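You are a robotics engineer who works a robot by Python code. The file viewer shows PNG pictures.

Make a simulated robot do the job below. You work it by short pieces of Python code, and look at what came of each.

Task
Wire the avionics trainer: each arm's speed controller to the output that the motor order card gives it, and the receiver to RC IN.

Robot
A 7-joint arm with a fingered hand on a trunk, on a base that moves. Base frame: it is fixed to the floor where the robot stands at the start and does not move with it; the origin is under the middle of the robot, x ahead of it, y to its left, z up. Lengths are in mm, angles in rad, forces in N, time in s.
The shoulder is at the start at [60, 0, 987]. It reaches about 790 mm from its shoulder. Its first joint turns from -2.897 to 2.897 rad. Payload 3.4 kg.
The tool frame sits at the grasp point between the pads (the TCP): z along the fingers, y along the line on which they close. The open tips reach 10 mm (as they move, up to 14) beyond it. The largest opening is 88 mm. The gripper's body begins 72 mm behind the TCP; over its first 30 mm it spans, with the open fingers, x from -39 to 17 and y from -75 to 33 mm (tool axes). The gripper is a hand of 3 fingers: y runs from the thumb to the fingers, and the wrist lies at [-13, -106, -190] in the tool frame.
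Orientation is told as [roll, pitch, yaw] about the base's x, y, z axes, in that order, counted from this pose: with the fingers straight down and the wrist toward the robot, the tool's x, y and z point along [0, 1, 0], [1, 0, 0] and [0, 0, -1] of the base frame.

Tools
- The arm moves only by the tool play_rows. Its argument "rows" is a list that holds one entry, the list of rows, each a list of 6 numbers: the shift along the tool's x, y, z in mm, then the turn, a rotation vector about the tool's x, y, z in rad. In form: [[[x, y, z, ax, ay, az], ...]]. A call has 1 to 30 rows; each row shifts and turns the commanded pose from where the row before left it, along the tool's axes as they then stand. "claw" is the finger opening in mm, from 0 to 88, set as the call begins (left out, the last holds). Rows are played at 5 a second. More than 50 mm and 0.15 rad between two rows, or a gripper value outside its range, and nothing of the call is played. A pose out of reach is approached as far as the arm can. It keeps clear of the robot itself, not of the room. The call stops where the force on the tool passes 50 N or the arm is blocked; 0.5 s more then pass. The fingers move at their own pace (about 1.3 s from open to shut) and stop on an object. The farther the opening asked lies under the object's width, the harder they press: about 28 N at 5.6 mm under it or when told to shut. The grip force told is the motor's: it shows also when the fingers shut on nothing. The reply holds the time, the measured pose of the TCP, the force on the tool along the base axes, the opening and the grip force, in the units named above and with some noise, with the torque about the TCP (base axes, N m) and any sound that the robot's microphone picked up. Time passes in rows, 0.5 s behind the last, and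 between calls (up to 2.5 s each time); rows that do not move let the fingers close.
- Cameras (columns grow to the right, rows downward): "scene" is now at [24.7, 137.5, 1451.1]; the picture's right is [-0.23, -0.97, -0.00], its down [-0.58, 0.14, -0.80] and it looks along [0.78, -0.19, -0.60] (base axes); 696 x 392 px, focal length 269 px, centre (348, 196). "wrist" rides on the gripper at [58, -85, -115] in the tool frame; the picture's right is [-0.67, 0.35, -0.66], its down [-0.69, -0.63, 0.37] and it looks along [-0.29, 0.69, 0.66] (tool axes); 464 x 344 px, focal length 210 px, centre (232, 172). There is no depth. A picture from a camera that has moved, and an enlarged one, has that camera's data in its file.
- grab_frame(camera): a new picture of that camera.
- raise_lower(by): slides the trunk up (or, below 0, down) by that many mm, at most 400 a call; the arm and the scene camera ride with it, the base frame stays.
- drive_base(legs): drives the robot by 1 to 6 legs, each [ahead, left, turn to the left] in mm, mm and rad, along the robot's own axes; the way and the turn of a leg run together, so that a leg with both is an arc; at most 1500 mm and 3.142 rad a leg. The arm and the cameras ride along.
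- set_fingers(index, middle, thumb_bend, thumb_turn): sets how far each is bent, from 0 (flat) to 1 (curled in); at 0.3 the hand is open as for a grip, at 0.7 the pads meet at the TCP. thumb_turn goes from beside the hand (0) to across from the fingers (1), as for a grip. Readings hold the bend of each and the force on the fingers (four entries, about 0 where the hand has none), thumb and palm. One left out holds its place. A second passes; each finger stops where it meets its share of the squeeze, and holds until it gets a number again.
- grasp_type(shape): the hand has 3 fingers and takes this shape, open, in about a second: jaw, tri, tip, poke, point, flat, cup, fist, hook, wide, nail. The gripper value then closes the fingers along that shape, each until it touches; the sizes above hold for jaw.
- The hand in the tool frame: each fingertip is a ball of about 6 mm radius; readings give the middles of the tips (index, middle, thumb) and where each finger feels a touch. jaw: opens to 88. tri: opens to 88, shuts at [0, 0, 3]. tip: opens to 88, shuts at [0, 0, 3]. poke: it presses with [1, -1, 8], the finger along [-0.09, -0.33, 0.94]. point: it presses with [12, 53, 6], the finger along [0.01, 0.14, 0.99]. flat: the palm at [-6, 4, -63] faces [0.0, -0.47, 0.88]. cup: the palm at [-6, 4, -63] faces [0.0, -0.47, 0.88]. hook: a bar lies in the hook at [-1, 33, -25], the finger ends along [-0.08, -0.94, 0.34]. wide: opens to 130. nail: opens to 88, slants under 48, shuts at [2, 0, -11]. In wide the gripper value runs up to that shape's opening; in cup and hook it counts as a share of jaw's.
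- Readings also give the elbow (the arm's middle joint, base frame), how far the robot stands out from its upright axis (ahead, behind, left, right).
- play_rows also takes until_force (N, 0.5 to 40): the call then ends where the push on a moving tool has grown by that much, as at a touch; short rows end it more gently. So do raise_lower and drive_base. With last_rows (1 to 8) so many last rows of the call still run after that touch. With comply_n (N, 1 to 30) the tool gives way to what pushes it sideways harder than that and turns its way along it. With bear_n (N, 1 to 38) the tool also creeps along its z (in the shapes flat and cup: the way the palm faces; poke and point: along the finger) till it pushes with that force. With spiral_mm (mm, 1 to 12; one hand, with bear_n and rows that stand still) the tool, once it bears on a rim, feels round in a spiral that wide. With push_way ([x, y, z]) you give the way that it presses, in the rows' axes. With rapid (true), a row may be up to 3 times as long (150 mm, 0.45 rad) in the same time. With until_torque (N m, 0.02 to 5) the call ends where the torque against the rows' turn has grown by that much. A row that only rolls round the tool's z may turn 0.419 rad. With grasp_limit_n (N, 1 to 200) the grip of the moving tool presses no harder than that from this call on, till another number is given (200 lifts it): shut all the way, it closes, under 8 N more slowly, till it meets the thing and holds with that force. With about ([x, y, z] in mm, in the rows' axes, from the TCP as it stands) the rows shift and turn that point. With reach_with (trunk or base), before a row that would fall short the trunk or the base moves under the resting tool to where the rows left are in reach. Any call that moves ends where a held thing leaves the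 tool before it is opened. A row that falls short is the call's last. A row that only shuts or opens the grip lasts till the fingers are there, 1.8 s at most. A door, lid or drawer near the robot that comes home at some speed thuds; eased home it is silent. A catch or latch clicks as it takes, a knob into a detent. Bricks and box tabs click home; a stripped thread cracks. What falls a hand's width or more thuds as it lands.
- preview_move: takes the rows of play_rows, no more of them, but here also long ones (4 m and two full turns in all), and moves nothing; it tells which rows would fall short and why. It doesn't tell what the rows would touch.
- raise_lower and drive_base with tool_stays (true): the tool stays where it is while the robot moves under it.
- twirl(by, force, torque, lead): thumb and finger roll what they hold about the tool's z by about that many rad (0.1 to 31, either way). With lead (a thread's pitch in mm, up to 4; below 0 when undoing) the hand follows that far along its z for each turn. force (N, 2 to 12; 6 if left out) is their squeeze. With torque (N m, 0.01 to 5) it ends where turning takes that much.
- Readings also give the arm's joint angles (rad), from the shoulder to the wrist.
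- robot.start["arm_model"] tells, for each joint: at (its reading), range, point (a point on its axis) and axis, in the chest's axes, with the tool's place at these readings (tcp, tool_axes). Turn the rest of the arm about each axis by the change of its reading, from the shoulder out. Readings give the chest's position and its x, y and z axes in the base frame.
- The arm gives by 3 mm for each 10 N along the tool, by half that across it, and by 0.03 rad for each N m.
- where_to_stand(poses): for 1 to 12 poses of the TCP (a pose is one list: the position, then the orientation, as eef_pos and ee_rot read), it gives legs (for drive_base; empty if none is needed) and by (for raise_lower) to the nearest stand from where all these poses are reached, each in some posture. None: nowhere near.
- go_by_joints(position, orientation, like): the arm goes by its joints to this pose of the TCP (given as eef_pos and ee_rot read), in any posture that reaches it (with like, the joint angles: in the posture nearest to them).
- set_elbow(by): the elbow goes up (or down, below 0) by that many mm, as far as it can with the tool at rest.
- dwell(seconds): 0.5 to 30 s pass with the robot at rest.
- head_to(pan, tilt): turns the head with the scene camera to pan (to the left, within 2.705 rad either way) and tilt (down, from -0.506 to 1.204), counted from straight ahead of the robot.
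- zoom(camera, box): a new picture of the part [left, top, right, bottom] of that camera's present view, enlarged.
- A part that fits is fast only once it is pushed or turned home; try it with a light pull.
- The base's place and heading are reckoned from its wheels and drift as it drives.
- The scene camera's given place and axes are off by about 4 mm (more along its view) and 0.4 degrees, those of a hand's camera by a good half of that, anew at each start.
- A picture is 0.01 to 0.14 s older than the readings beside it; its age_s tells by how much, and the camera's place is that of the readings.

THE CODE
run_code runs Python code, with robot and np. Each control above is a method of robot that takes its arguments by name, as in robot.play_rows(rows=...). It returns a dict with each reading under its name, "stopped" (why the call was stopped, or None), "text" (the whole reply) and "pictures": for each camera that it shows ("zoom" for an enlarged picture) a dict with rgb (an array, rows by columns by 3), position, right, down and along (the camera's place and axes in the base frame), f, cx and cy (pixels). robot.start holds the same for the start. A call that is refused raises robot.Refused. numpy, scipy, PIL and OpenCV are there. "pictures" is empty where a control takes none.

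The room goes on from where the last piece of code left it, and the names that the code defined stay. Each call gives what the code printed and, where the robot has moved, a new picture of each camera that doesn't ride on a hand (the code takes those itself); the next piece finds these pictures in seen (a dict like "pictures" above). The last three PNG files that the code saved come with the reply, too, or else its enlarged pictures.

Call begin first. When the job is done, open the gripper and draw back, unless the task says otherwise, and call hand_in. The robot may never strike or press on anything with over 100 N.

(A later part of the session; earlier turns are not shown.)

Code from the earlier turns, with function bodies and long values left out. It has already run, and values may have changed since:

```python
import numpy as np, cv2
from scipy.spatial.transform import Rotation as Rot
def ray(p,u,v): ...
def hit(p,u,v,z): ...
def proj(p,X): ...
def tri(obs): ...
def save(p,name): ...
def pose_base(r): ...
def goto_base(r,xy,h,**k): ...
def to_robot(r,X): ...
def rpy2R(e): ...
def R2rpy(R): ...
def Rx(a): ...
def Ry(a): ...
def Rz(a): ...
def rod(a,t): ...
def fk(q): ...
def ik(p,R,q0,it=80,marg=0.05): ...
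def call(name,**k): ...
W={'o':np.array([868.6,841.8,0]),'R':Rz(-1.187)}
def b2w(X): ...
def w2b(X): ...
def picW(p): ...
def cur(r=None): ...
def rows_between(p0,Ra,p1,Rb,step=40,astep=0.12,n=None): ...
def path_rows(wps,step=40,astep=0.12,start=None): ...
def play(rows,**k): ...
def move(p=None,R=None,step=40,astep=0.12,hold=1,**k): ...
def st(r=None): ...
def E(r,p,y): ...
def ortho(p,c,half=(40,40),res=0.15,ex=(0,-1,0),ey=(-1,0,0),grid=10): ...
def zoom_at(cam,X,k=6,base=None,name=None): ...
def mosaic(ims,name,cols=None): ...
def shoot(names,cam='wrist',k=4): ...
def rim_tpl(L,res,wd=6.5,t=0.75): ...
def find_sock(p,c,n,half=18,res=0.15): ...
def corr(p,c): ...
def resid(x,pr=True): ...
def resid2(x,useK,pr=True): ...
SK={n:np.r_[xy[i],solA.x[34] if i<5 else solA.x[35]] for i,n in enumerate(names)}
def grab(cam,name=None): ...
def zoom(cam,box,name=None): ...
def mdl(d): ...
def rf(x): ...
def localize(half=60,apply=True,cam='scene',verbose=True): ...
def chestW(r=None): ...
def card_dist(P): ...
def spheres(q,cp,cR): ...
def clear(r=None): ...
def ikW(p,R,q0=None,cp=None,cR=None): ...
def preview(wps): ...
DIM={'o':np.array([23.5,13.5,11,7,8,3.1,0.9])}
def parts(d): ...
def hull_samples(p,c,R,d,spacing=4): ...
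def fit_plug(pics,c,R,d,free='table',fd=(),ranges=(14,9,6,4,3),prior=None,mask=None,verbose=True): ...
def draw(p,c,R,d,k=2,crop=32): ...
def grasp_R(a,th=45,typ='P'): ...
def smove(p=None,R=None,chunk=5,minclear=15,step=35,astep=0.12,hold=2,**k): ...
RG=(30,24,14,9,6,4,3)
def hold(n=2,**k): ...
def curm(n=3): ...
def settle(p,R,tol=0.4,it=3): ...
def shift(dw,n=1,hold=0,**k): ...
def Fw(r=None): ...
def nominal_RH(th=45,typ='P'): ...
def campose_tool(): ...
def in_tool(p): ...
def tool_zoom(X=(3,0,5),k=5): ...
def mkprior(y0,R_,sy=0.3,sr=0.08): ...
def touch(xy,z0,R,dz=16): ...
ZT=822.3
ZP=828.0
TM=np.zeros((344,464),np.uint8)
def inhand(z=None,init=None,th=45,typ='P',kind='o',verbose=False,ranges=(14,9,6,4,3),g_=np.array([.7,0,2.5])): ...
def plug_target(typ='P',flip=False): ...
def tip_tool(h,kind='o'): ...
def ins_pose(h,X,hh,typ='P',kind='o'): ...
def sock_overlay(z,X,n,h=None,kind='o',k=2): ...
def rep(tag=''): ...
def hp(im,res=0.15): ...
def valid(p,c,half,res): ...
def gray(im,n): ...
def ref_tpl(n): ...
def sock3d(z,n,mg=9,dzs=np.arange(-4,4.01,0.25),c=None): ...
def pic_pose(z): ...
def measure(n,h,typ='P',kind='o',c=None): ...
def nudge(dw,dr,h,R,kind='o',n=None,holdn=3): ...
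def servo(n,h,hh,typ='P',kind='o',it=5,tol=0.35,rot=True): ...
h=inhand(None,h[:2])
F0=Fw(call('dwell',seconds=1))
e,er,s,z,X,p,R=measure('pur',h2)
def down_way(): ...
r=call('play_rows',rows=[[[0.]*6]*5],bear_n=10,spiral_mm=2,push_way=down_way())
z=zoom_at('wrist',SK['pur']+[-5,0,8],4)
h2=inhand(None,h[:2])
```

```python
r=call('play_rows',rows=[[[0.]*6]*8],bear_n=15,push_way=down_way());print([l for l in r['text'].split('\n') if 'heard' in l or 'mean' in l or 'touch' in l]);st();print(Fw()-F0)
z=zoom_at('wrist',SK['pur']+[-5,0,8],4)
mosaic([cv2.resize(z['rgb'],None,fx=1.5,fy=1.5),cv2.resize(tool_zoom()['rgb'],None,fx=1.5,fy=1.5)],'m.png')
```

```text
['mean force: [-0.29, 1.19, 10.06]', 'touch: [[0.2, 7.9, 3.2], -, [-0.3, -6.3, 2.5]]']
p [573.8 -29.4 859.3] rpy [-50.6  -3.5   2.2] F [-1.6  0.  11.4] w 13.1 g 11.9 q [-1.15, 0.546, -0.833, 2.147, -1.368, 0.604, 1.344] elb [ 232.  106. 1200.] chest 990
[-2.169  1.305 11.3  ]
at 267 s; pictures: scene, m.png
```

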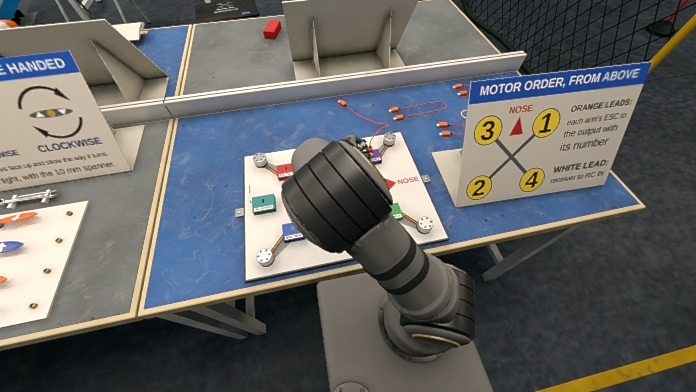

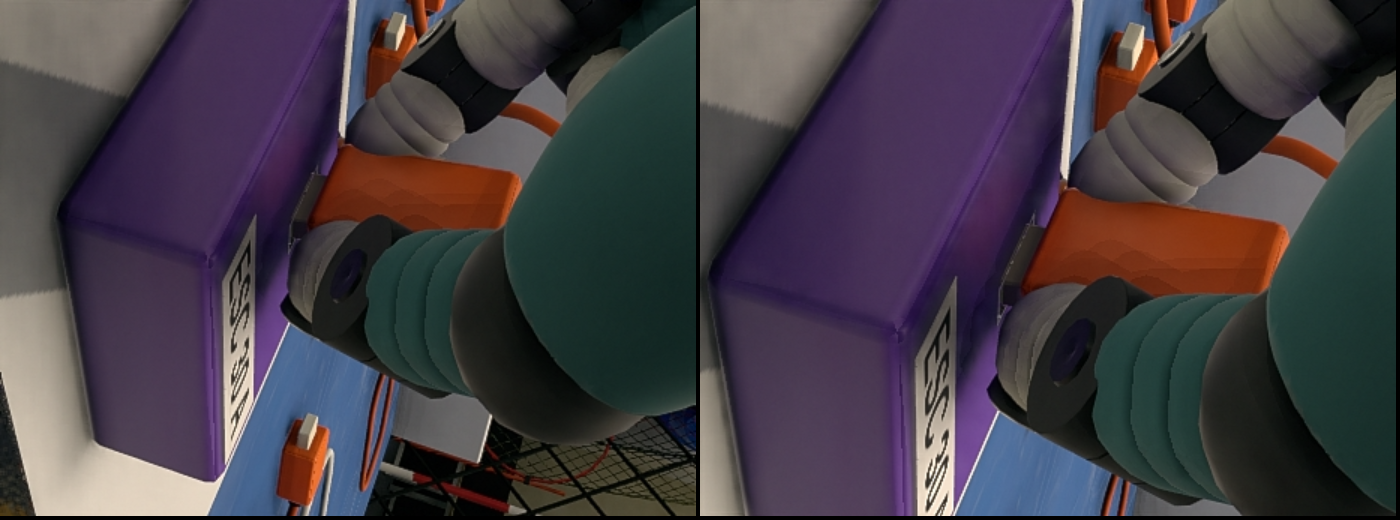

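```python
shift([0,0,2.5],n=2,hold=2);print(Fw()-F0)
hold(4,claw=24);st()
shift([0,0,8],n=2,hold=2);st()
z=zoom_at('wrist',SK['pur']+[-5,0,10],4);X,s=sock3d(z,'pur');print(X-SK['pur'],s)
Rp=plug_target();c,R,d,q=fit_plug([z],X+[0,0,14.5],Rp,DIM['o'],'free',ranges=RG[1:],prior=lambda c,R:np.r_[((c+R[:,0]*13)-X)[:2]/0.2,Rot.from_matrix(R@Rp.T).as_rotvec()/[.1,.1,.02]])
print(c-X,np.degrees(Rot.from_matrix(R@Rp.T).as_rotvec()))
mosaic([cv2.resize(z['rgb'],None,fx=1.5,fy=1.5),draw(z,c,R,d)],'m.png')
```

```text
[-1.815  1.917  7.   ]
p [574.  -29.8 860.3] rpy [-50.4  -3.2   2.3] F [ 0.3 -0.7 -0.4] w 25.7 g 0.1 q [-1.15, 0.534, -0.834, 2.15, -1.368, 0.604, 1.332] elb [ 231.  107. 1202.] chest 990
p [575.2 -30.6 866.1] rpy [-50.4  -3.2   2.3] F [-0.3  0.4 -0.2] w 25.7 g 0.0 q [-1.152, 0.513, -0.84, 2.152, -1.365, 0.613, 1.311] elb [ 226.  102. 1206.] chest 990
[-1.511 -0.136 -0.163] 0.644630491733551
fit n 93 med 0.05 inl 1.0
[ 0.519  2.064 15.487] [-8.192  0.158  1.496]
at 272 s; pictures: scene, m.png
```

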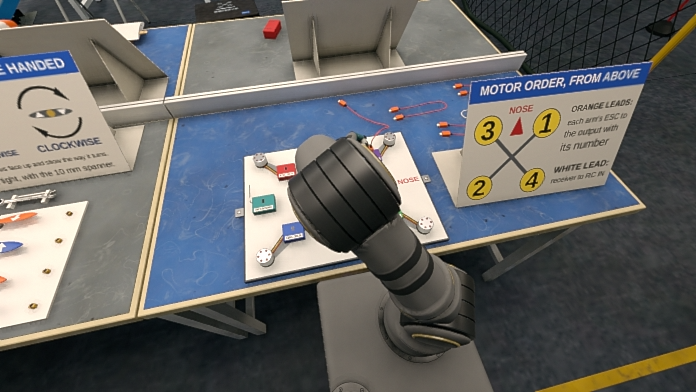

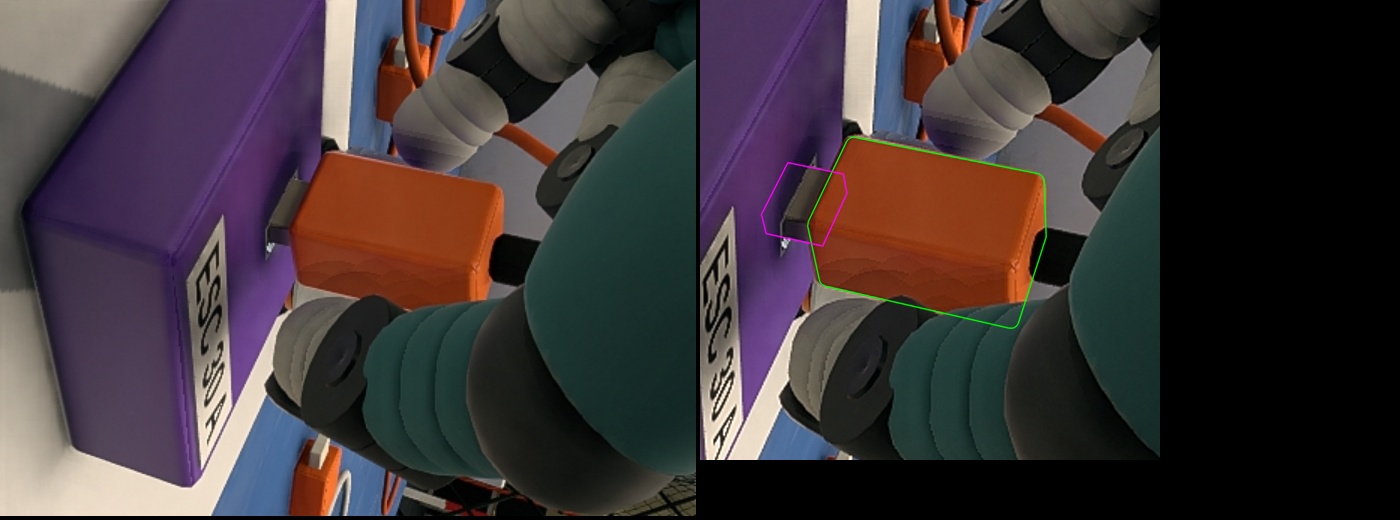

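```python
GT=np.array([0.,0,2.5])
p,Rt=pic_pose(z);dw=c-(p+Rt@GT)+[0,0,0.5];print(dw)
shift(dw,n=2,hold=3)
def seat_state(n,kind='o',typ='P',init=None,show=True,mask=True):
    z=tool_zoom((6,0,8),4);X,s=sock3d(z,n,mg=6);Rp=plug_target(typ);p,Rt=pic_pose(z);d=DIM[kind].copy()
    c0,R_=(X+init[0],init[1]) if init is not None else (X+[0,0,15],Rp)
    d[3]=0.5
    mk=None
    if mask:
        zt=tool_zoom();M=np.array([[z['f']/zt['f'],0,z['cx']-zt['cx']*z['f']/zt['f']],[0,z['f']/zt['f'],z['cy']-zt['cy']*z['f']/zt['f']]]);mk=[cv2.warpAffine(TM,M,(464,344),borderMode=cv2.BORDER_REPLICATE)]
    c,R,d,q=fit_plug([z],c0,R_,d,'free',ranges=RG[1:],mask=mk,verbose=False,prior=lambda c,R:np.r_[((c+R[:,0]*13)-X)[:2]/0.25,Rot.from_matrix(R@Rp.T).as_rotvec()/[.1,.03,.02]])
    print('  gap',round((c-X)[2]-d[0]/2,1),'c-X',(c-X).round(1),'tilt',np.degrees(Rot.from_matrix(R@Rp.T).as_rotvec()).round(1),'G-X',(p+Rt@GT-X).round(1),'s',round(s,2),'q',round(q,2),'F',(Fw()-F0).round(1))
    return (c-X,R),z,draw(z,c,R,d),p+Rt@GT-X
ss=seat_state('pur',init=(c-X,R));i1=ss[2]
hold(6,claw=0,grasp_limit_n=22)
ss=seat_state('pur',init=ss[0]);i2=ss[2]
shift([0,-ss[0][0][1],0],hold=3)
ss=seat_state('pur',init=ss[0]);i3=ss[2];st()
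mosaic([i1,i2,i3],'m.png')
```

```text
[ 1.528 -1.252  1.63 ]
  gap 3.8 c-X [ 0.3  2.3 15.4] tilt [-8.2  0.5 -0.2] G-X [ 0.6  2.6 16.5] s 0.72 q 0.04 F [-0.5  1.6  0.4]
  gap 3.9 c-X [ 0.8  2.3 15.6] tilt [-8.5  2.2  0.2] G-X [ 0.7  2.  16. ] s 0.71 q 0.04 F [-1.4  0.7 -0.4]
  gap 4.2 c-X [ 0.7  1.  15.9] tilt [-3.5  2.5  0.1] G-X [ 0.5  0.4 16.2] s 0.67 q 0.04 F [-0.9  2.5 -0.3]
p [576.1 -34.2 869.4] rpy [-50.4  -3.1   2.3] F [-0.4  1.2 -0.2] w 10.0 g 22.5 q [-1.147, 0.51, -0.845, 2.15, -1.37, 0.607, 1.306] elb [ 231.   98. 1206.] chest 990
at 276 s; pictures: scene, m.png
```

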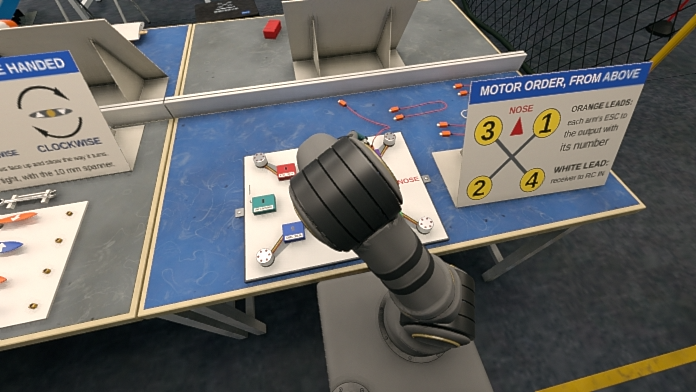

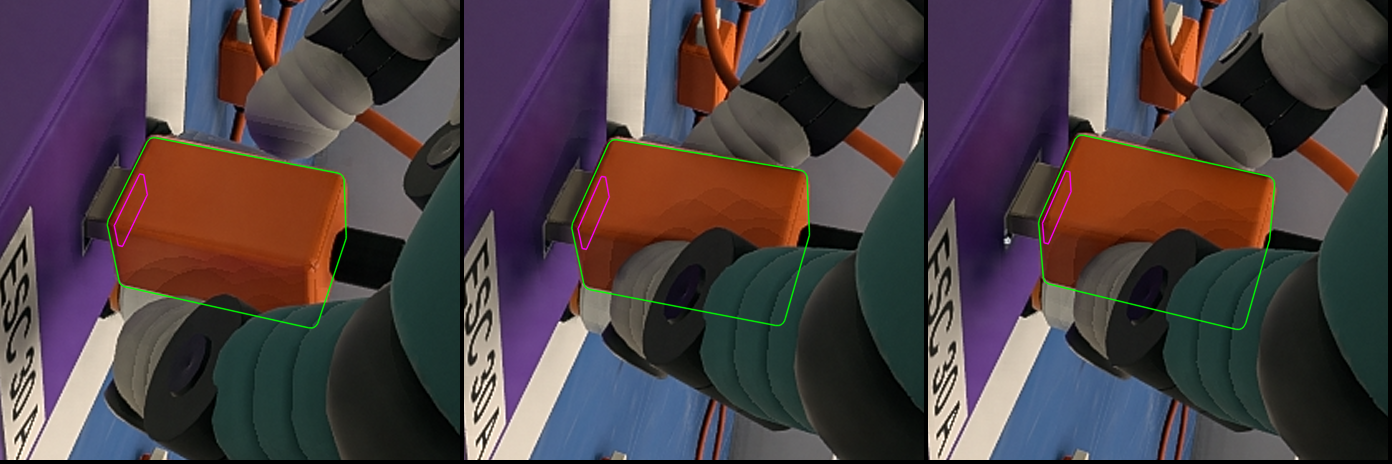

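```python
def heard(r): return [l for l in r['text'].split('\n') if 'heard' in l]
ims=[]
for i in range(6):
    off=ss[0][0]
    r=shift([-0.6*off[0],-0.8*off[1],-1.5],hold=3);print(heard(r))
    ss=seat_state('pur',init=ss[0]);ims.append(ss[2])
    if (Fw()-F0)[2]>17 or ss[0][0][2]<12.2:break
mosaic(ims[-3:],'m.png')
```

```text
[]
  gap 4.2 c-X [ 0.3  0.5 15.9] tilt [-1.9  1.9  0.4] G-X [ 0.1 -0.4 15.5] s 0.69 q 0.03 F [0.9 2.8 4.9]
[]
  gap 4.2 c-X [ 0.1  0.3 15.9] tilt [-1.   1.1  0.3] G-X [-0.4 -0.3 15.6] s 0.73 q 0.04 F [0.9 2.9 6.8]
[]
  gap 3.7 c-X [ 0.6  0.8 15.3] tilt [-2.6  2.3  0.7] G-X [-0.3  0.7 14.6] s 0.7 q 0.04 F [1.2 2.7 8. ]
['heard: snap']
  gap 1.3 c-X [-0.  -0.1 13. ] tilt [-0.2  1.4  0.8] G-X [-0.1 -1.2 12.4] s 0.7 q 0.04 F [1.  3.3 7.1]
[]
  gap 0.4 c-X [-0.2  0.1 12.1] tilt [-0.8  0.7  0.4] G-X [-0.8 -0.5 11.6] s 0.53 q 0.04 F [0.6 3.5 9.8]
at 280 s; pictures: scene, m.png
```

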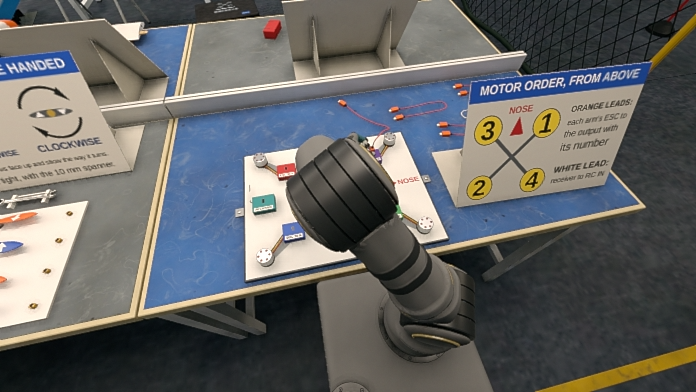

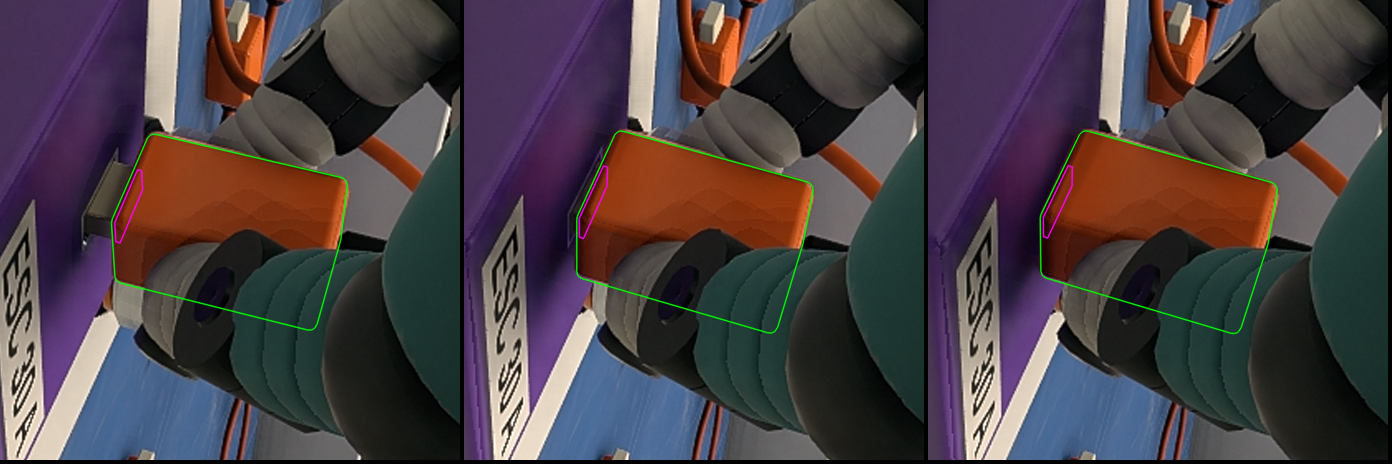

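```python
r=shift([0,0,-1.5],hold=3);print(heard(r));ss=seat_state('pur',init=ss[0])
F0=np.zeros(3)
for i in range(9):
    r=shift([0,0,1.2],hold=2);r=call('dwell',seconds=0.7);print(Fw().round(1),heard(r))
    if Fw()[2]<-1.8:break
ss=seat_state('pur',init=ss[0])
r=shift([0,0,-1.2],hold=1)
hold(4,claw=26)
p,Rt=cur();shift(-Rt[:,2]*25+[0,0,5],n=3,hold=2)
z=zoom_at('wrist',SK['pur']+[-5,0,10],4)
shift(-Rt[:,2]*30+[0,0,30],n=3,hold=2);wH=grab('wrist')
mosaic([cv2.resize(z['rgb'],None,fx=1.5,fy=1.5),cv2.resize(wH['rgb'],None,fx=1.5,fy=1.5)],'m.png');st()
```

```text
[]
  gap 0.0 c-X [-0.4  0.3 11.7] tilt [-1.3 -0.4  0.2] G-X [-1.  -0.4 11.1] s 0.42 q 0.04 F [ 0.4  3.2 10.1]
[ 0.6  2.7 10.3] []
[0.2 2.7 8.1] []
[-0.9  3.2  6.8] []
[-1.3  1.2  3.9] []
[-1.3  1.4  0.2] []
[1.5 2.3 0.2] []
[1.8 1.6 1.1] []
[ 0.4  1.2 -1.1] []
[ 0.5  1.3 -0.7] []
  gap 0.0 c-X [-0.  -1.2 11.7] tilt [3.5 1.4 0.8] G-X [-0.1 -1.6 16.2] s 0.71 q 0.04 F [ 0.5  1.3 -0.7]
p [572.4   6.9 938.7] rpy [-50.4  -3.1   2.3] F [-0.2  0.1 -0.3] w 26.2 g 0.2 q [-1.218, 0.293, -0.801, 2.061, -1.206, 0.84, 1.002] elb [ 204.   62. 1233.] chest 989
at 300 s; pictures: scene, m.png
```

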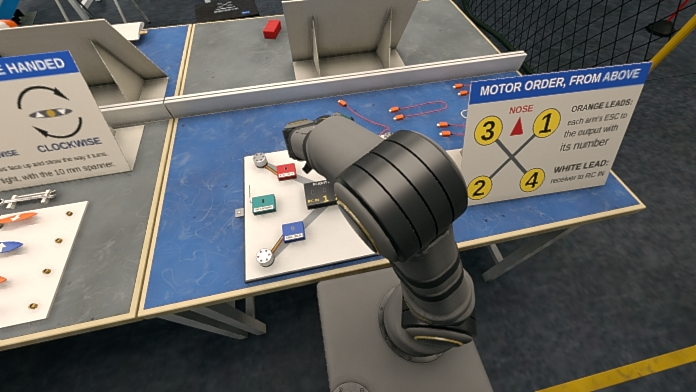

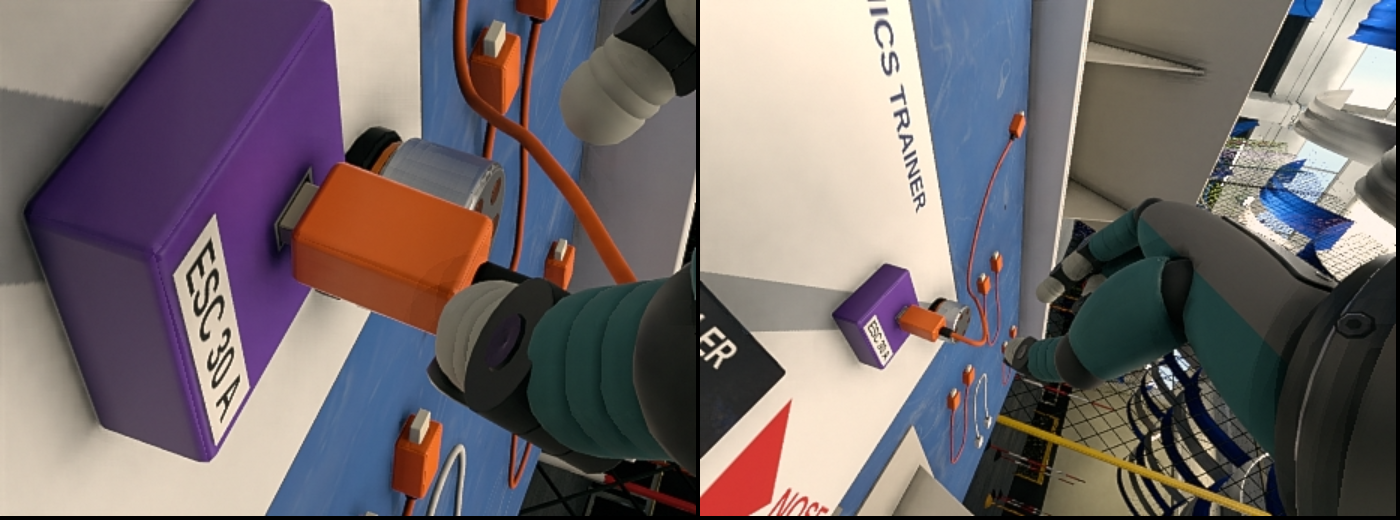

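```python
p,Rt=cur();shift(Rt[:,2]*30-[0,0,30],n=3,hold=2)
def goto_G(n,off,it=2):
    for i in range(it):
        z=zoom_at('wrist',SK[n]+[-7,0,6],4);X,s=sock3d(z,n,mg=7);p,Rt=pic_pose(z);dw=X+off-(p+Rt@GT);print('  dG',dw.round(1),round(s,2))
        if s<0.5 or np.linalg.norm(X-SK[n])>6: dw=SK[n]+off-(p+Rt@GT)
        if np.linalg.norm(dw)<0.6:break
        shift(dw,n=int(np.linalg.norm(dw)/6)+1,hold=3)
goto_G('pur',np.array([0,0,16.]),3)
ss=seat_state('pur',init=(np.array([0,0,15.]),plug_target()),mask=False);ims=[ss[2]]
hold(6,claw=0,grasp_limit_n=26)
ss=seat_state('pur',init=ss[0])
for i in range(12):
    off=ss[0][0]
    r=shift([-0.5*off[0],-0.7*off[1],-1.3],hold=3);print(heard(r),r['mean force'],r['gripper_width'])
    ss=seat_state('pur',init=ss[0]);ims.append(ss[2])
    if Fw()[2]>18:break
mosaic([ims[0]]+ims[-2:],'m.png')
```

```text
dG [  2.7 -18.  -20.4] 0.74
  dG [-1.6  2.4 -0.8] 0.74
  dG [ 0.5 -0.8 -0.4] 0.72
  gap 3.2 c-X [-0.7 -0.9 14.8] tilt [ 2.4 -1.9  2.1] G-X [-0.6  0.7 16.4] s 0.73 q 0.05 F [ 0.6  0.2 -0.7]
  gap 3.2 c-X [-0.3 -0.3 14.8] tilt [0.6 0.2 0.5] G-X [-0. -0. 16.] s 0.74 q 0.04 F [-0.9 -0.5  0.5]
[] [-0.16, 0.17, 0.97] 8.9
  gap 3.2 c-X [ 0.5  0.1 14.9] tilt [-0.4  2.7  0.4] G-X [ 0.3  1.2 15.4] s 0.74 q 0.04 F [-0.4 -0.6  2.3]
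[] [0.28, -0.55, 6.03] 8.9
  gap 3.2 c-X [ 0.4  0.1 14.8] tilt [-0.6  2.4  0.3] G-X [ 0.3  0.8 14.8] s 0.73 q 0.04 F [1.2 0.5 5.6]
[] [0.75, -0.38, 7.05] 8.9
  gap 2.3 c-X [-0.   0.1 13.9] tilt [-0.9  1.1  0.4] G-X [ 0.4  0.2 13.8] s 0.75 q 0.04 F [0.6 0.9 6.2]
[] [0.74, -0.54, 6.74] 8.9
  gap 1.9 c-X [-0.  -0.1 13.5] tilt [0.2 1.2 0.8] G-X [-0.2  0.6 13.8] s 0.7 q 0.05 F [0.5 1.3 7.2]
[] [0.66, 0.58, 8.29] 8.9
  gap 0.5 c-X [ 0.  -0.1 12.2] tilt [-0.4  1.4  0. ] G-X [ 0.3  0.2 12.2] s 0.64 q 0.04 F [0.  0.1 8.8]
[] [0.54, -0.27, 10.82] 8.9
  gap -0.0 c-X [ 0.6  0.5 11.6] tilt [-0.7  1.2 -0. ] G-X [-2.   4.1 12.3] s 0.47 q 0.05 F [ 0.1  0.9 10.6]
[] [1.41, 0.76, 11.91] 8.9
  gap 0.0 c-X [ 0.3  0.5 11.7] tilt [-0.9  0.8  0.2] G-X [-1.6  3.3 11.9] s 0.44 q 0.04 F [-1.   1.2 11.8]
[] [1.37, 1.0, 15.0] 8.9
  gap 0.0 c-X [-0.   0.3 11.7] tilt [-1.3  0.5  0.4] G-X [-0.5  1.4 10.9] s 0.42 q 0.04 F [-0.5  1.1 16. ]
[] [1.57, 1.32, 17.75] 8.9
  gap -0.1 c-X [ 0.2  0.2 11.6] tilt [-0.8  0.6  0. ] G-X [-1.4  3.   9.5] s 0.41 q 0.05 F [-1.   2.8 16.5]
[] [3.04, 1.63, 17.7] 8.9
  gap -0.1 c-X [-0.1 -0.  11.6] tilt [-0.7  0.6  0.1] G-X [-0.9  1.5  8.6] s 0.4 q 0.04 F [-0.   3.5 17. ]
[] [3.37, 1.71, 18.48] 8.9
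  gap -0.1 c-X [-0.1 -0.1 11.6] tilt [-0.5  0.5  0.1] G-X [-1.1  1.7  7.7] s 0.44 q 0.04 F [-0.4  3.9 18.2]
at 317 s; pictures: scene, m.png
```

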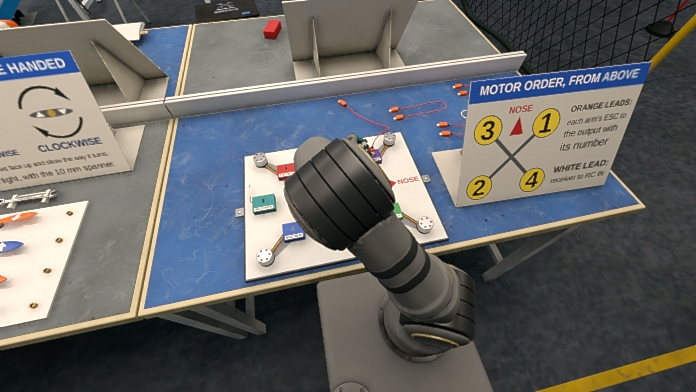

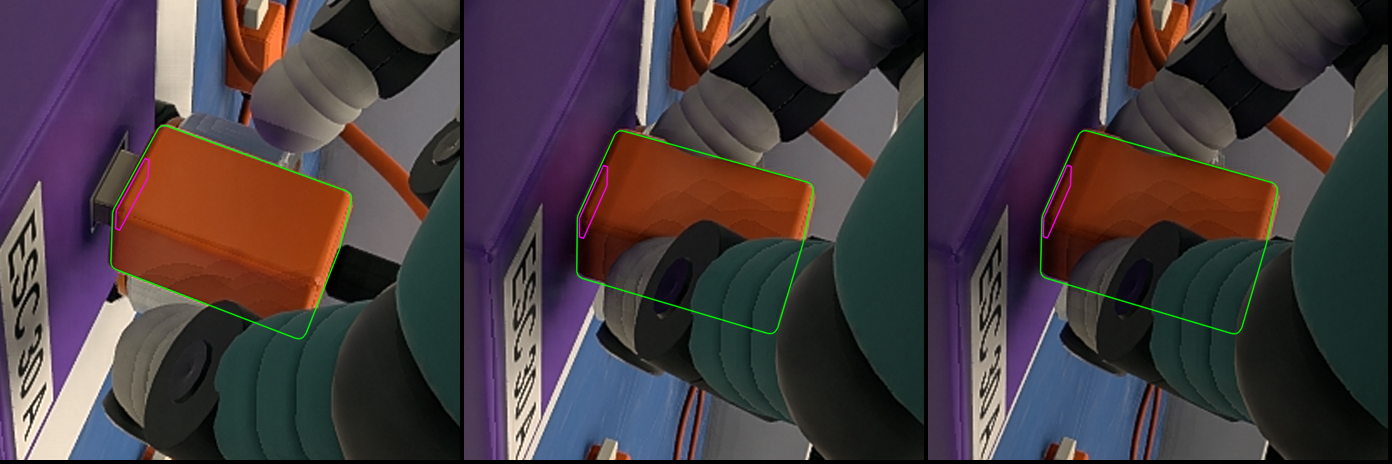

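```python
for i in range(6):
    r=shift([0,0,1.5],hold=2);print(r['mean force'],heard(r))
    if r['mean force'][2]<7:break
hold(4,claw=24);r=shift([0,0,5],hold=3)
ss=seat_state('pur',init=ss[0],mask=False);ims=[ss[2]]
call('dwell',seconds=5)
ss=seat_state('pur',init=ss[0],mask=False);ims.append(ss[2])
mosaic(ims+[ss[1]['rgb']],'m.png')
```

```text
[2.41, 2.92, 15.57] []
[3.31, 1.49, 13.47] []
[2.9, 1.06, 9.07] []
[3.43, 1.28, 5.07] []
  gap 0.5 c-X [-0.   0.8 12.1] tilt [-2.8 -0.6  2.5] G-X [-1.2  0.5 13.1] s 0.43 q 0.05 F [0.  0.1 0.2]
  gap 0.5 c-X [-0.   0.8 12.1] tilt [-2.9 -0.4  2.5] G-X [-1.2  0.6 13.1] s 0.46 q 0.05 F [-0.  -0.5  0.5]
at 328 s; pictures: scene, m.png
```

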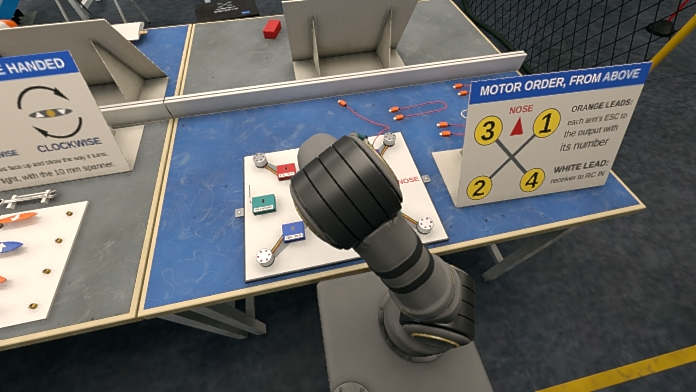

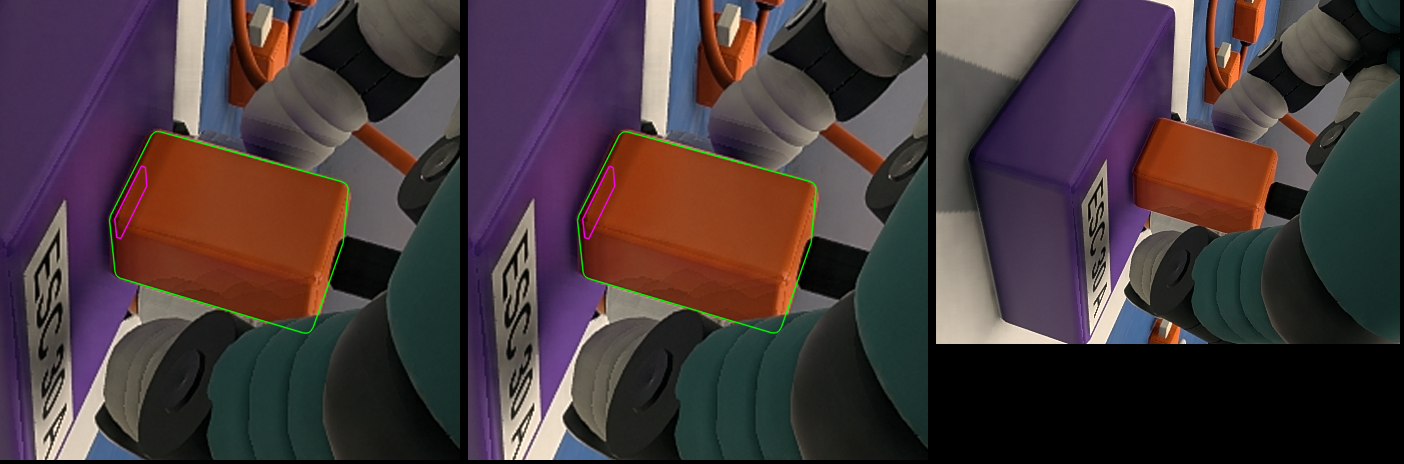

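```python
shift([1,0,0],hold=2)
hold(6,claw=0,grasp_limit_n=18)
ss=seat_state('pur',init=ss[0]);ims=[ss[2]]
for i in range(10):
    r=shift([0,0,0.8],hold=3);print(heard(r),r['mean force'],r['force'])
    ss=seat_state('pur',init=ss[0]);ims.append(ss[2])
    if r['mean force'][2]<-3.5 or ss[0][0][2]>13.3:break
mosaic([ims[0]]+ims[-2:],'m.png')
```

```text
gap 0.2 c-X [ 0.1  0.5 11.9] tilt [-1.3  0.6  0.6] G-X [-0.5 -0.2 12.8] s 0.43 q 0.04 F [-1.2 -1.1 -0.5]
[] [-0.82, -0.02, -1.11] [0.0, 0.1, -1.6]
  gap 0.3 c-X [ 0.1  0.9 12. ] tilt [-2.6  0.3  0.9] G-X [-0.8  0.5 13.2] s 0.49 q 0.04 F [-0.1  0.  -1.6]
[] [-1.3, 1.29, -4.01] [-2.0, 0.7, -3.7]
  gap 0.2 c-X [ 0.3  0.8 11.9] tilt [-2.5  0.9  0.9] G-X [-0.4  0.5 13.7] s 0.48 q 0.04 F [-1.4 -1.6 -3.7]
at 333 s; pictures: scene, m.png
```

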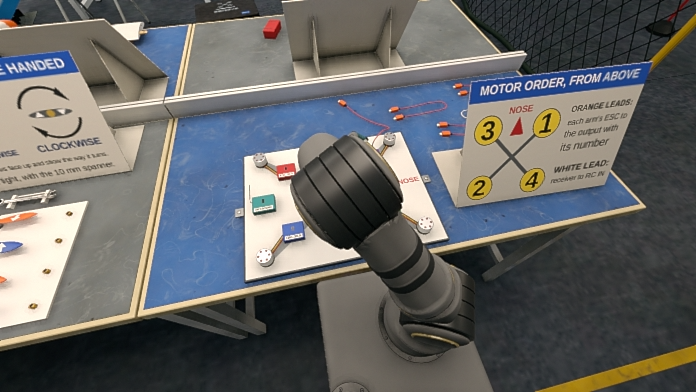

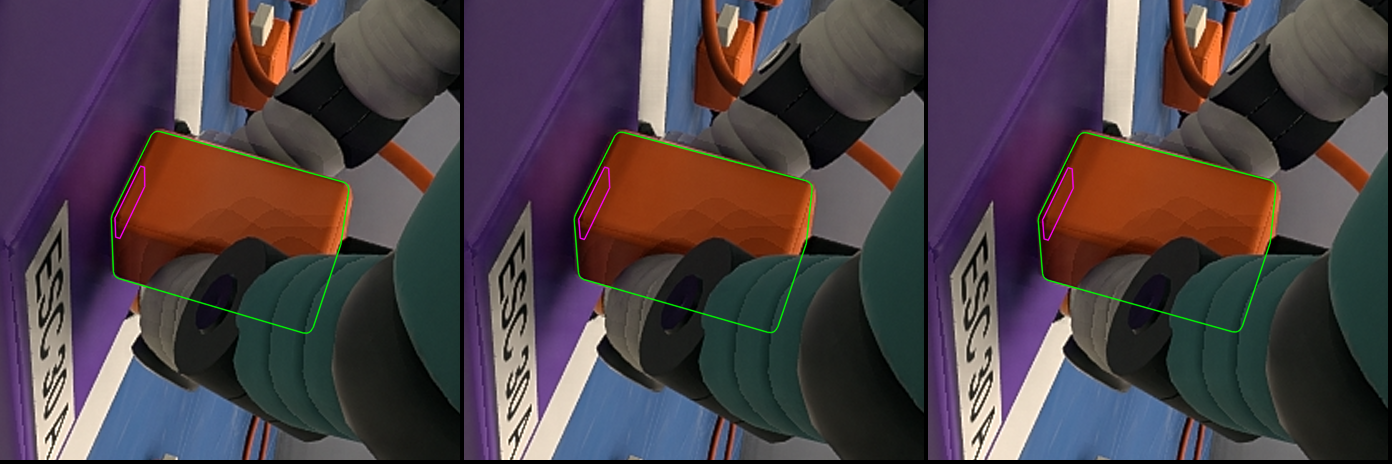

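```python
for i in range(6):
    r=shift([0,0,-1.5],hold=2);print(r['mean force'],heard(r))
    if r['mean force'][2]>7:break
shift([0,0,1.5],hold=2)
hold(4,claw=26)
p,Rt=cur();shift(-Rt[:,2]*25+[0,0,5],n=3,hold=2)
z=zoom_at('wrist',SK['pur']+[-5,0,10],4)
shift(-Rt[:,2]*30+[0,0,40],n=3,hold=2)
smove([560,60,1020],E(0,0,0));st()
wH=grab('wrist')
r=call('set_elbow',by=-90);st();print(clear())
zS=zoom('scene',[260,70,480,240])
mosaic([z['rgb'],wH['rgb']],'m.png');save(zS,'z.png')
```

```text
[-1.46, 1.69, -0.11] []
[-1.1, 0.14, 2.96] []
[-1.75, -1.24, 4.78] []
[-1.22, -1.68, 8.62] []
p [ 559.    57.3 1021.5] rpy [ 0.3 -0.2  0. ] F [0.3 0.3 0.2] w 25.2 g 0.0 q [-1.122, -0.171, -0.827, 1.929, -0.422, 0.73, 0.494] elb [ 160.  -54. 1252.] chest 990
p [ 559.8   57.2 1020.1] rpy [ 0.4 -0.2 -0.1] F [ 0.6 -0.2  0.8] w 25.2 g 0.0 q [-1.972, -0.894, -1.161, 1.932, -1.332, 1.258, 1.005] elb [ 252. -190. 1164.] chest 990
(206, 11)
at 346 s; pictures: scene, m.png, z.png
```

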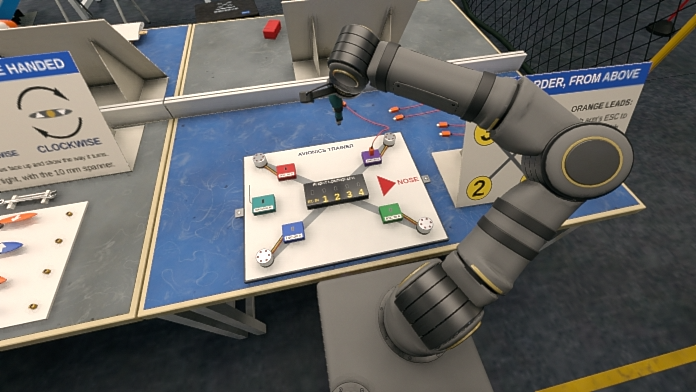

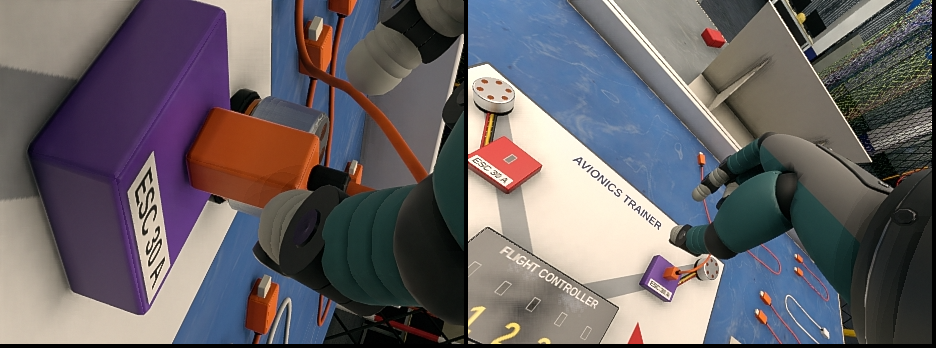

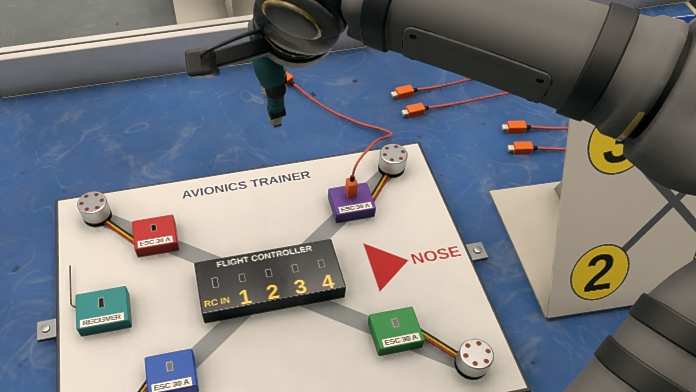

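```python
def gbj(p,R,like):
    return call('go_by_joints',position=[float(x) for x in w2b(p)],orientation=[float(x) for x in R2rpy(W['R']@R)],like=[float(x) for x in like])
r=call('set_elbow',by=90);st()
q,ok=ikW([560,60,1020],E(0,0,0),[0,0.1,0,2,0,0.5,0]);print(q,ok)
r=gbj([560,60,1020],E(0,0,0),q);st()
def find_flat(z,c0,yaw,kind='o',zs=None,side=False):
    zs=ZT if zs is None else zs;d=DIM[kind];R=Rz(yaw)@(Rx(np.pi/2) if side else np.eye(3))
    c,R,d,q=fit_plug(z if isinstance(z,list) else [z],[c0[0],c0[1],zs+(d[1] if side else d[2])/2],R,d,ranges=RG);print('plug',c.round(1),'yaw',np.degrees(np.arctan2(R[1,0],R[0,0])).round(1));return c,R
cB=np.array([767.7,-161.8,ZP]);aB=Rz(1.683)[:,0];Rg=grasp_R(aB,-15)
smove(cB-Rg[:,2]*90+[-20,30,20],Rg);st();print(clear())
smove(cB-Rg[:,2]*45-Rg[:,0]*8,Rg);st();print(clear())
zW=zoom_at('wrist',cB,4);c,R=find_flat(zW,cB,1.683)
mosaic([grab('wrist')['rgb'],draw(zW,c,R,DIM['o'])],'m.png')
```

```text
p [ 560.    58.6 1019.6] rpy [ 0.2 -0.2  0. ] F [1.1 0.8 0.3] w 25.2 g 0.1 q [-1.307, -0.216, -0.977, 1.929, -0.517, 0.752, 0.56] elb [ 161.  -68. 1247.] chest 989
[-0.151 -0.109  0.069  1.924 -0.195  0.702  0.331] True
p [ 559.7   61.9 1020.3] rpy [-0.3 -0.1  0. ] F [-0.7  0.2 -0.1] w 25.2 g 0.0 q [-0.173, -0.105, 0.051, 1.923, -0.208, 0.698, 0.339] elb [ 152.  -21. 1256.] chest 991
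p [ 745.  -109.9  933.9] rpy [-14.8   0.    6.4] F [0.  0.6 1.2] w 25.2 g 0.1 q [0.113, 0.663, -0.023, 1.194, -0.079, 0.602, -0.274] elb [ 330.  -44. 1175.] chest 991
(102, 13)
p [ 768.  -157.6  872. ] rpy [-14.8   0.    6.4] F [-0.7  0.8  0.4] w 25.2 g 0.1 q [0.227, 0.866, 0.026, 1.056, -0.04, 0.532, -0.386] elb [ 359.  -72. 1138.] chest 990
(50, 13)
fit n 145 med 0.05 inl 1.0
plug [ 767.5 -163.4  828. ] yaw 96.3
at 355 s; pictures: scene, m.png
```

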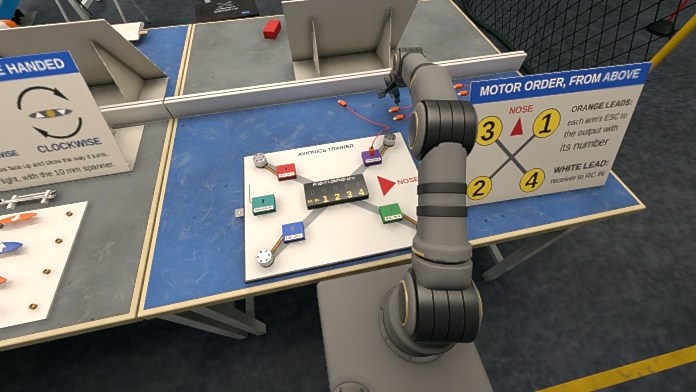

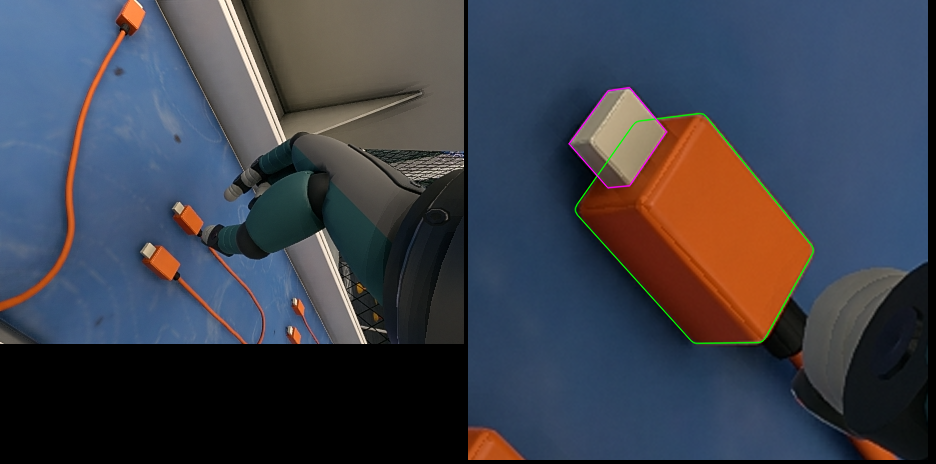

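```python
def descend_on(c,R,Rg,kind='o',zs=None,ahead=0.,claw=23,side=False):
    zs=ZT if zs is None else zs;a=R[:,0];d=DIM[kind]
    G=np.array(c)+a*ahead;G[2]=zs+6.3;T=G-Rg@GT
    hold(3,claw=claw)
    smove(T+[0,0,16],Rg,step=15,astep=0.08)
    pp,Rp=pic_pose(grab('wrist'));p,_=cur();e=T+[0,0,16]-(pp+p)/2
    if np.linalg.norm(e)>1.0: shift(e,hold=2)
    r=shift([0,0,-19],n=19,until_force=2);r=call('dwell',seconds=0.6);print('down F',Fw().round(1),r['finger forces'],'z',cur()[0][2].round(1),'aim',T[2].round(1))
    if max(r['finger forces'])>1.0: shift([0,0,0.8],hold=2)
    z=tool_zoom((3,0,5),4);c2,R2,d,q=fit_plug([z],c,R,d,'tablez',ranges=RG[1:],verbose=False);p,Rt=pic_pose(z)
    g_=R2.T@(p+Rt@GT-c2);print('grasp in plug',g_.round(1),'plug',c2.round(1),'q',round(q,2),'yaw err',np.degrees(np.arcsin(R2[:,0]@Rt[:,1])).round(1))
    return c2,R2,g_,draw(z,c2,R2,d)
def close(F=12):
    r=hold(8,claw=0,grasp_limit_n=F);print('closed',r['gripper_width'],r['finger forces']);return r
c2,R2,g_,im=descend_on(c,R,Rg)
close();shift([0,0,20],n=3,hold=2);st()
mosaic([im,tool_zoom()['rgb']],'m.png')
```

```text
STOPPED play_rows stopped in row 19: the force on the tool changed by as much as was asked; the commanded pose now lies on the row's line, as far along as the tool got
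down F [0.5 1.1 1.5] [0.0, 0.0, 0.0, 0.0, 1.0, 0.0] z 829.6 aim 831.0
grasp in plug [-0.9  1.1  0.5] plug [ 766.8 -162.3  827.1] q 0.04 yaw err -0.5
closed 7.6 [13.5, 0.1, 0.1, 0.1, 11.2, 0.0]
p [ 765.7 -164.2  851.6] rpy [-14.8   0.    6.3] F [-0.  -0.1 -1.3] w 6.7 g 5.6 q [0.241, 0.899, 0.033, 1.068, -0.038, 0.487, -0.398] elb [ 362.  -76. 1124.] chest 990
at 365 s; pictures: scene, m.png
```

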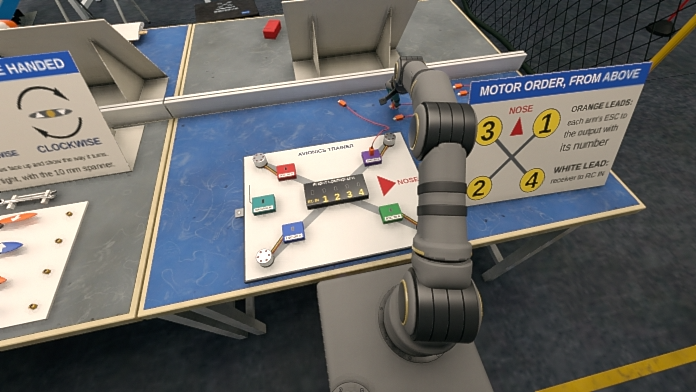

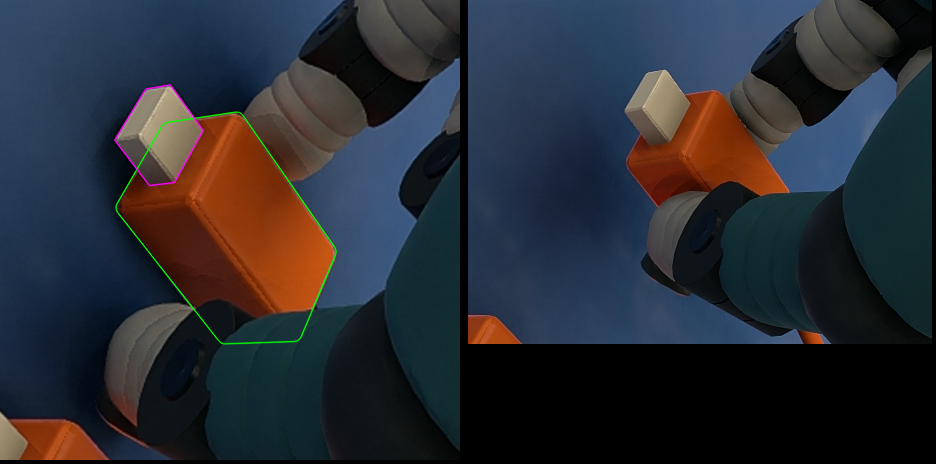

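```python
ims=[]
for i in range(4):
    r=call('dwell',seconds=1.0);print(r['gripper_width'],r['grasp_force'],r['finger forces'],r['fingertips'],r['bend'],r.get('touch'));ims.append(tool_zoom()['rgb'])
zS=zoom_at('scene',cur()[0],6)
mosaic([ims[0],ims[-1],zS['rgb'][24:368,116:580]],'m.png')
```

```text
6.6 5.5 [6.0, 0.1, 0.1, 0.1, 6.0, 0.0] [[1.1, 10.9, 4.1], [-7.1, -2.0, -47.3], [0.4, -10.7, 3.0]] [0.64, 1.0, 0.66, 1.0] [[0.9, 6.8, 4.3], None, [-0.5, -7.2, 2.4]]
6.6 5.5 [6.0, 0.0, 0.0, 0.0, 6.0, 0.0] [[1.1, 10.9, 4.1], [-7.1, -2.0, -47.3], [0.4, -10.7, 3.0]] [0.64, 1.0, 0.66, 1.0] [[1.4, 6.6, 4.4], None, [0.0, -6.7, 2.9]]
6.6 4.6 [5.9, 0.0, 0.1, 0.0, 6.0, 0.0] [[1.1, 10.9, 4.1], [-7.1, -2.0, -47.3], [0.4, -10.7, 3.0]] [0.64, 1.0, 0.66, 1.0] [[0.8, 7.2, 3.9], None, [-0.2, -7.0, 3.0]]
6.6 5.2 [6.0, 0.0, 0.0, 0.1, 5.9, 0.0] [[1.1, 10.9, 4.1], [-7.1, -2.0, -47.3], [0.4, -10.7, 3.0]] [0.64, 1.0, 0.66, 1.0] [[0.1, 7.3, 3.8], None, [-0.1, -7.6, 3.3]]
at 369 s; pictures: scene, m.png
```

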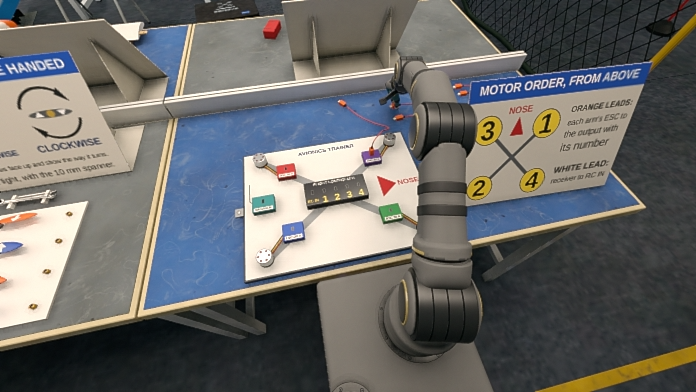

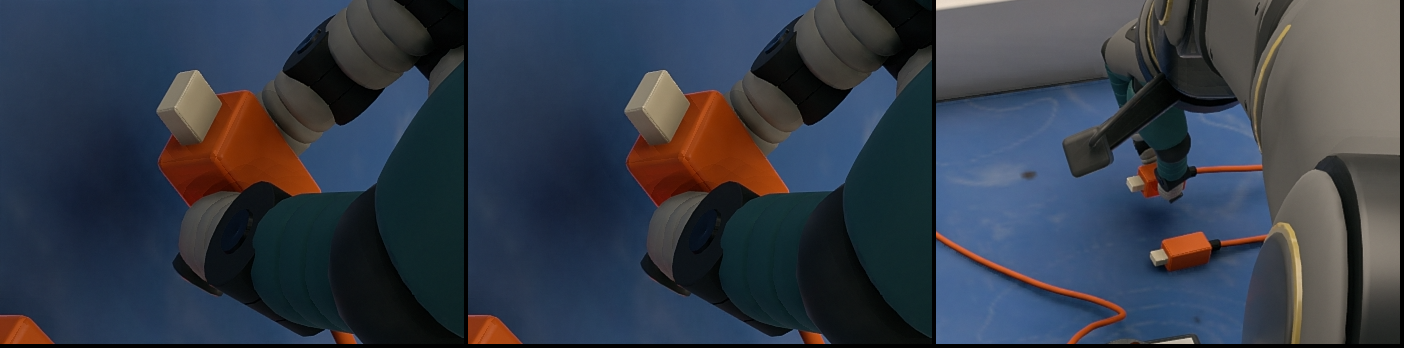

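```python
smove([750,-140,930],E(-15,-10,5),step=25);smove([735,-120,1060],E(-10,-30,0),step=25);st();print(clear())
smove([730,-110,1160],E(0,-45,0),step=20);st();print(clear())
smove([730,-100,1235],E(0,-55,0),step=15);st();print(clear())
call('dwell',seconds=2)
wH=grab('wrist');zS=zoom('scene',[280,0,500,180])
mosaic([wH['rgb'],zS['rgb']],'m.png')
```

```text
p [ 735.  -119.3 1057.5] rpy [ -9.9 -30.1  -0.1] F [-0.   0.2  0.3] w 8.1 g 5.1 q [0.288, 0.279, 0.12, 1.602, 0.093, 0.082, -0.291] elb [ 250.  -54. 1234.] chest 990
(104, 17)
p [ 729.4 -111.7 1162.1] rpy [ -0.1 -45.3   0.2] F [-0.4  0.5 -1.3] w 9.1 g 5.8 q [1.267, 0.367, 1.241, 1.588, 0.185, 0.003, -0.536] elb [ 205. -115. 1231.] chest 990
(133, 17)
p [ 730.4  -98.9 1232.3] rpy [  0.3 -54.8  -0.2] F [-1.  -0.8 -1.1] w 8.4 g 5.3 q [1.319, 0.36, 1.358, 1.52, 0.175, -0.066, -0.522] elb [ 202. -112. 1233.] chest 990
(171, 15)
at 383 s; pictures: scene, m.png
```

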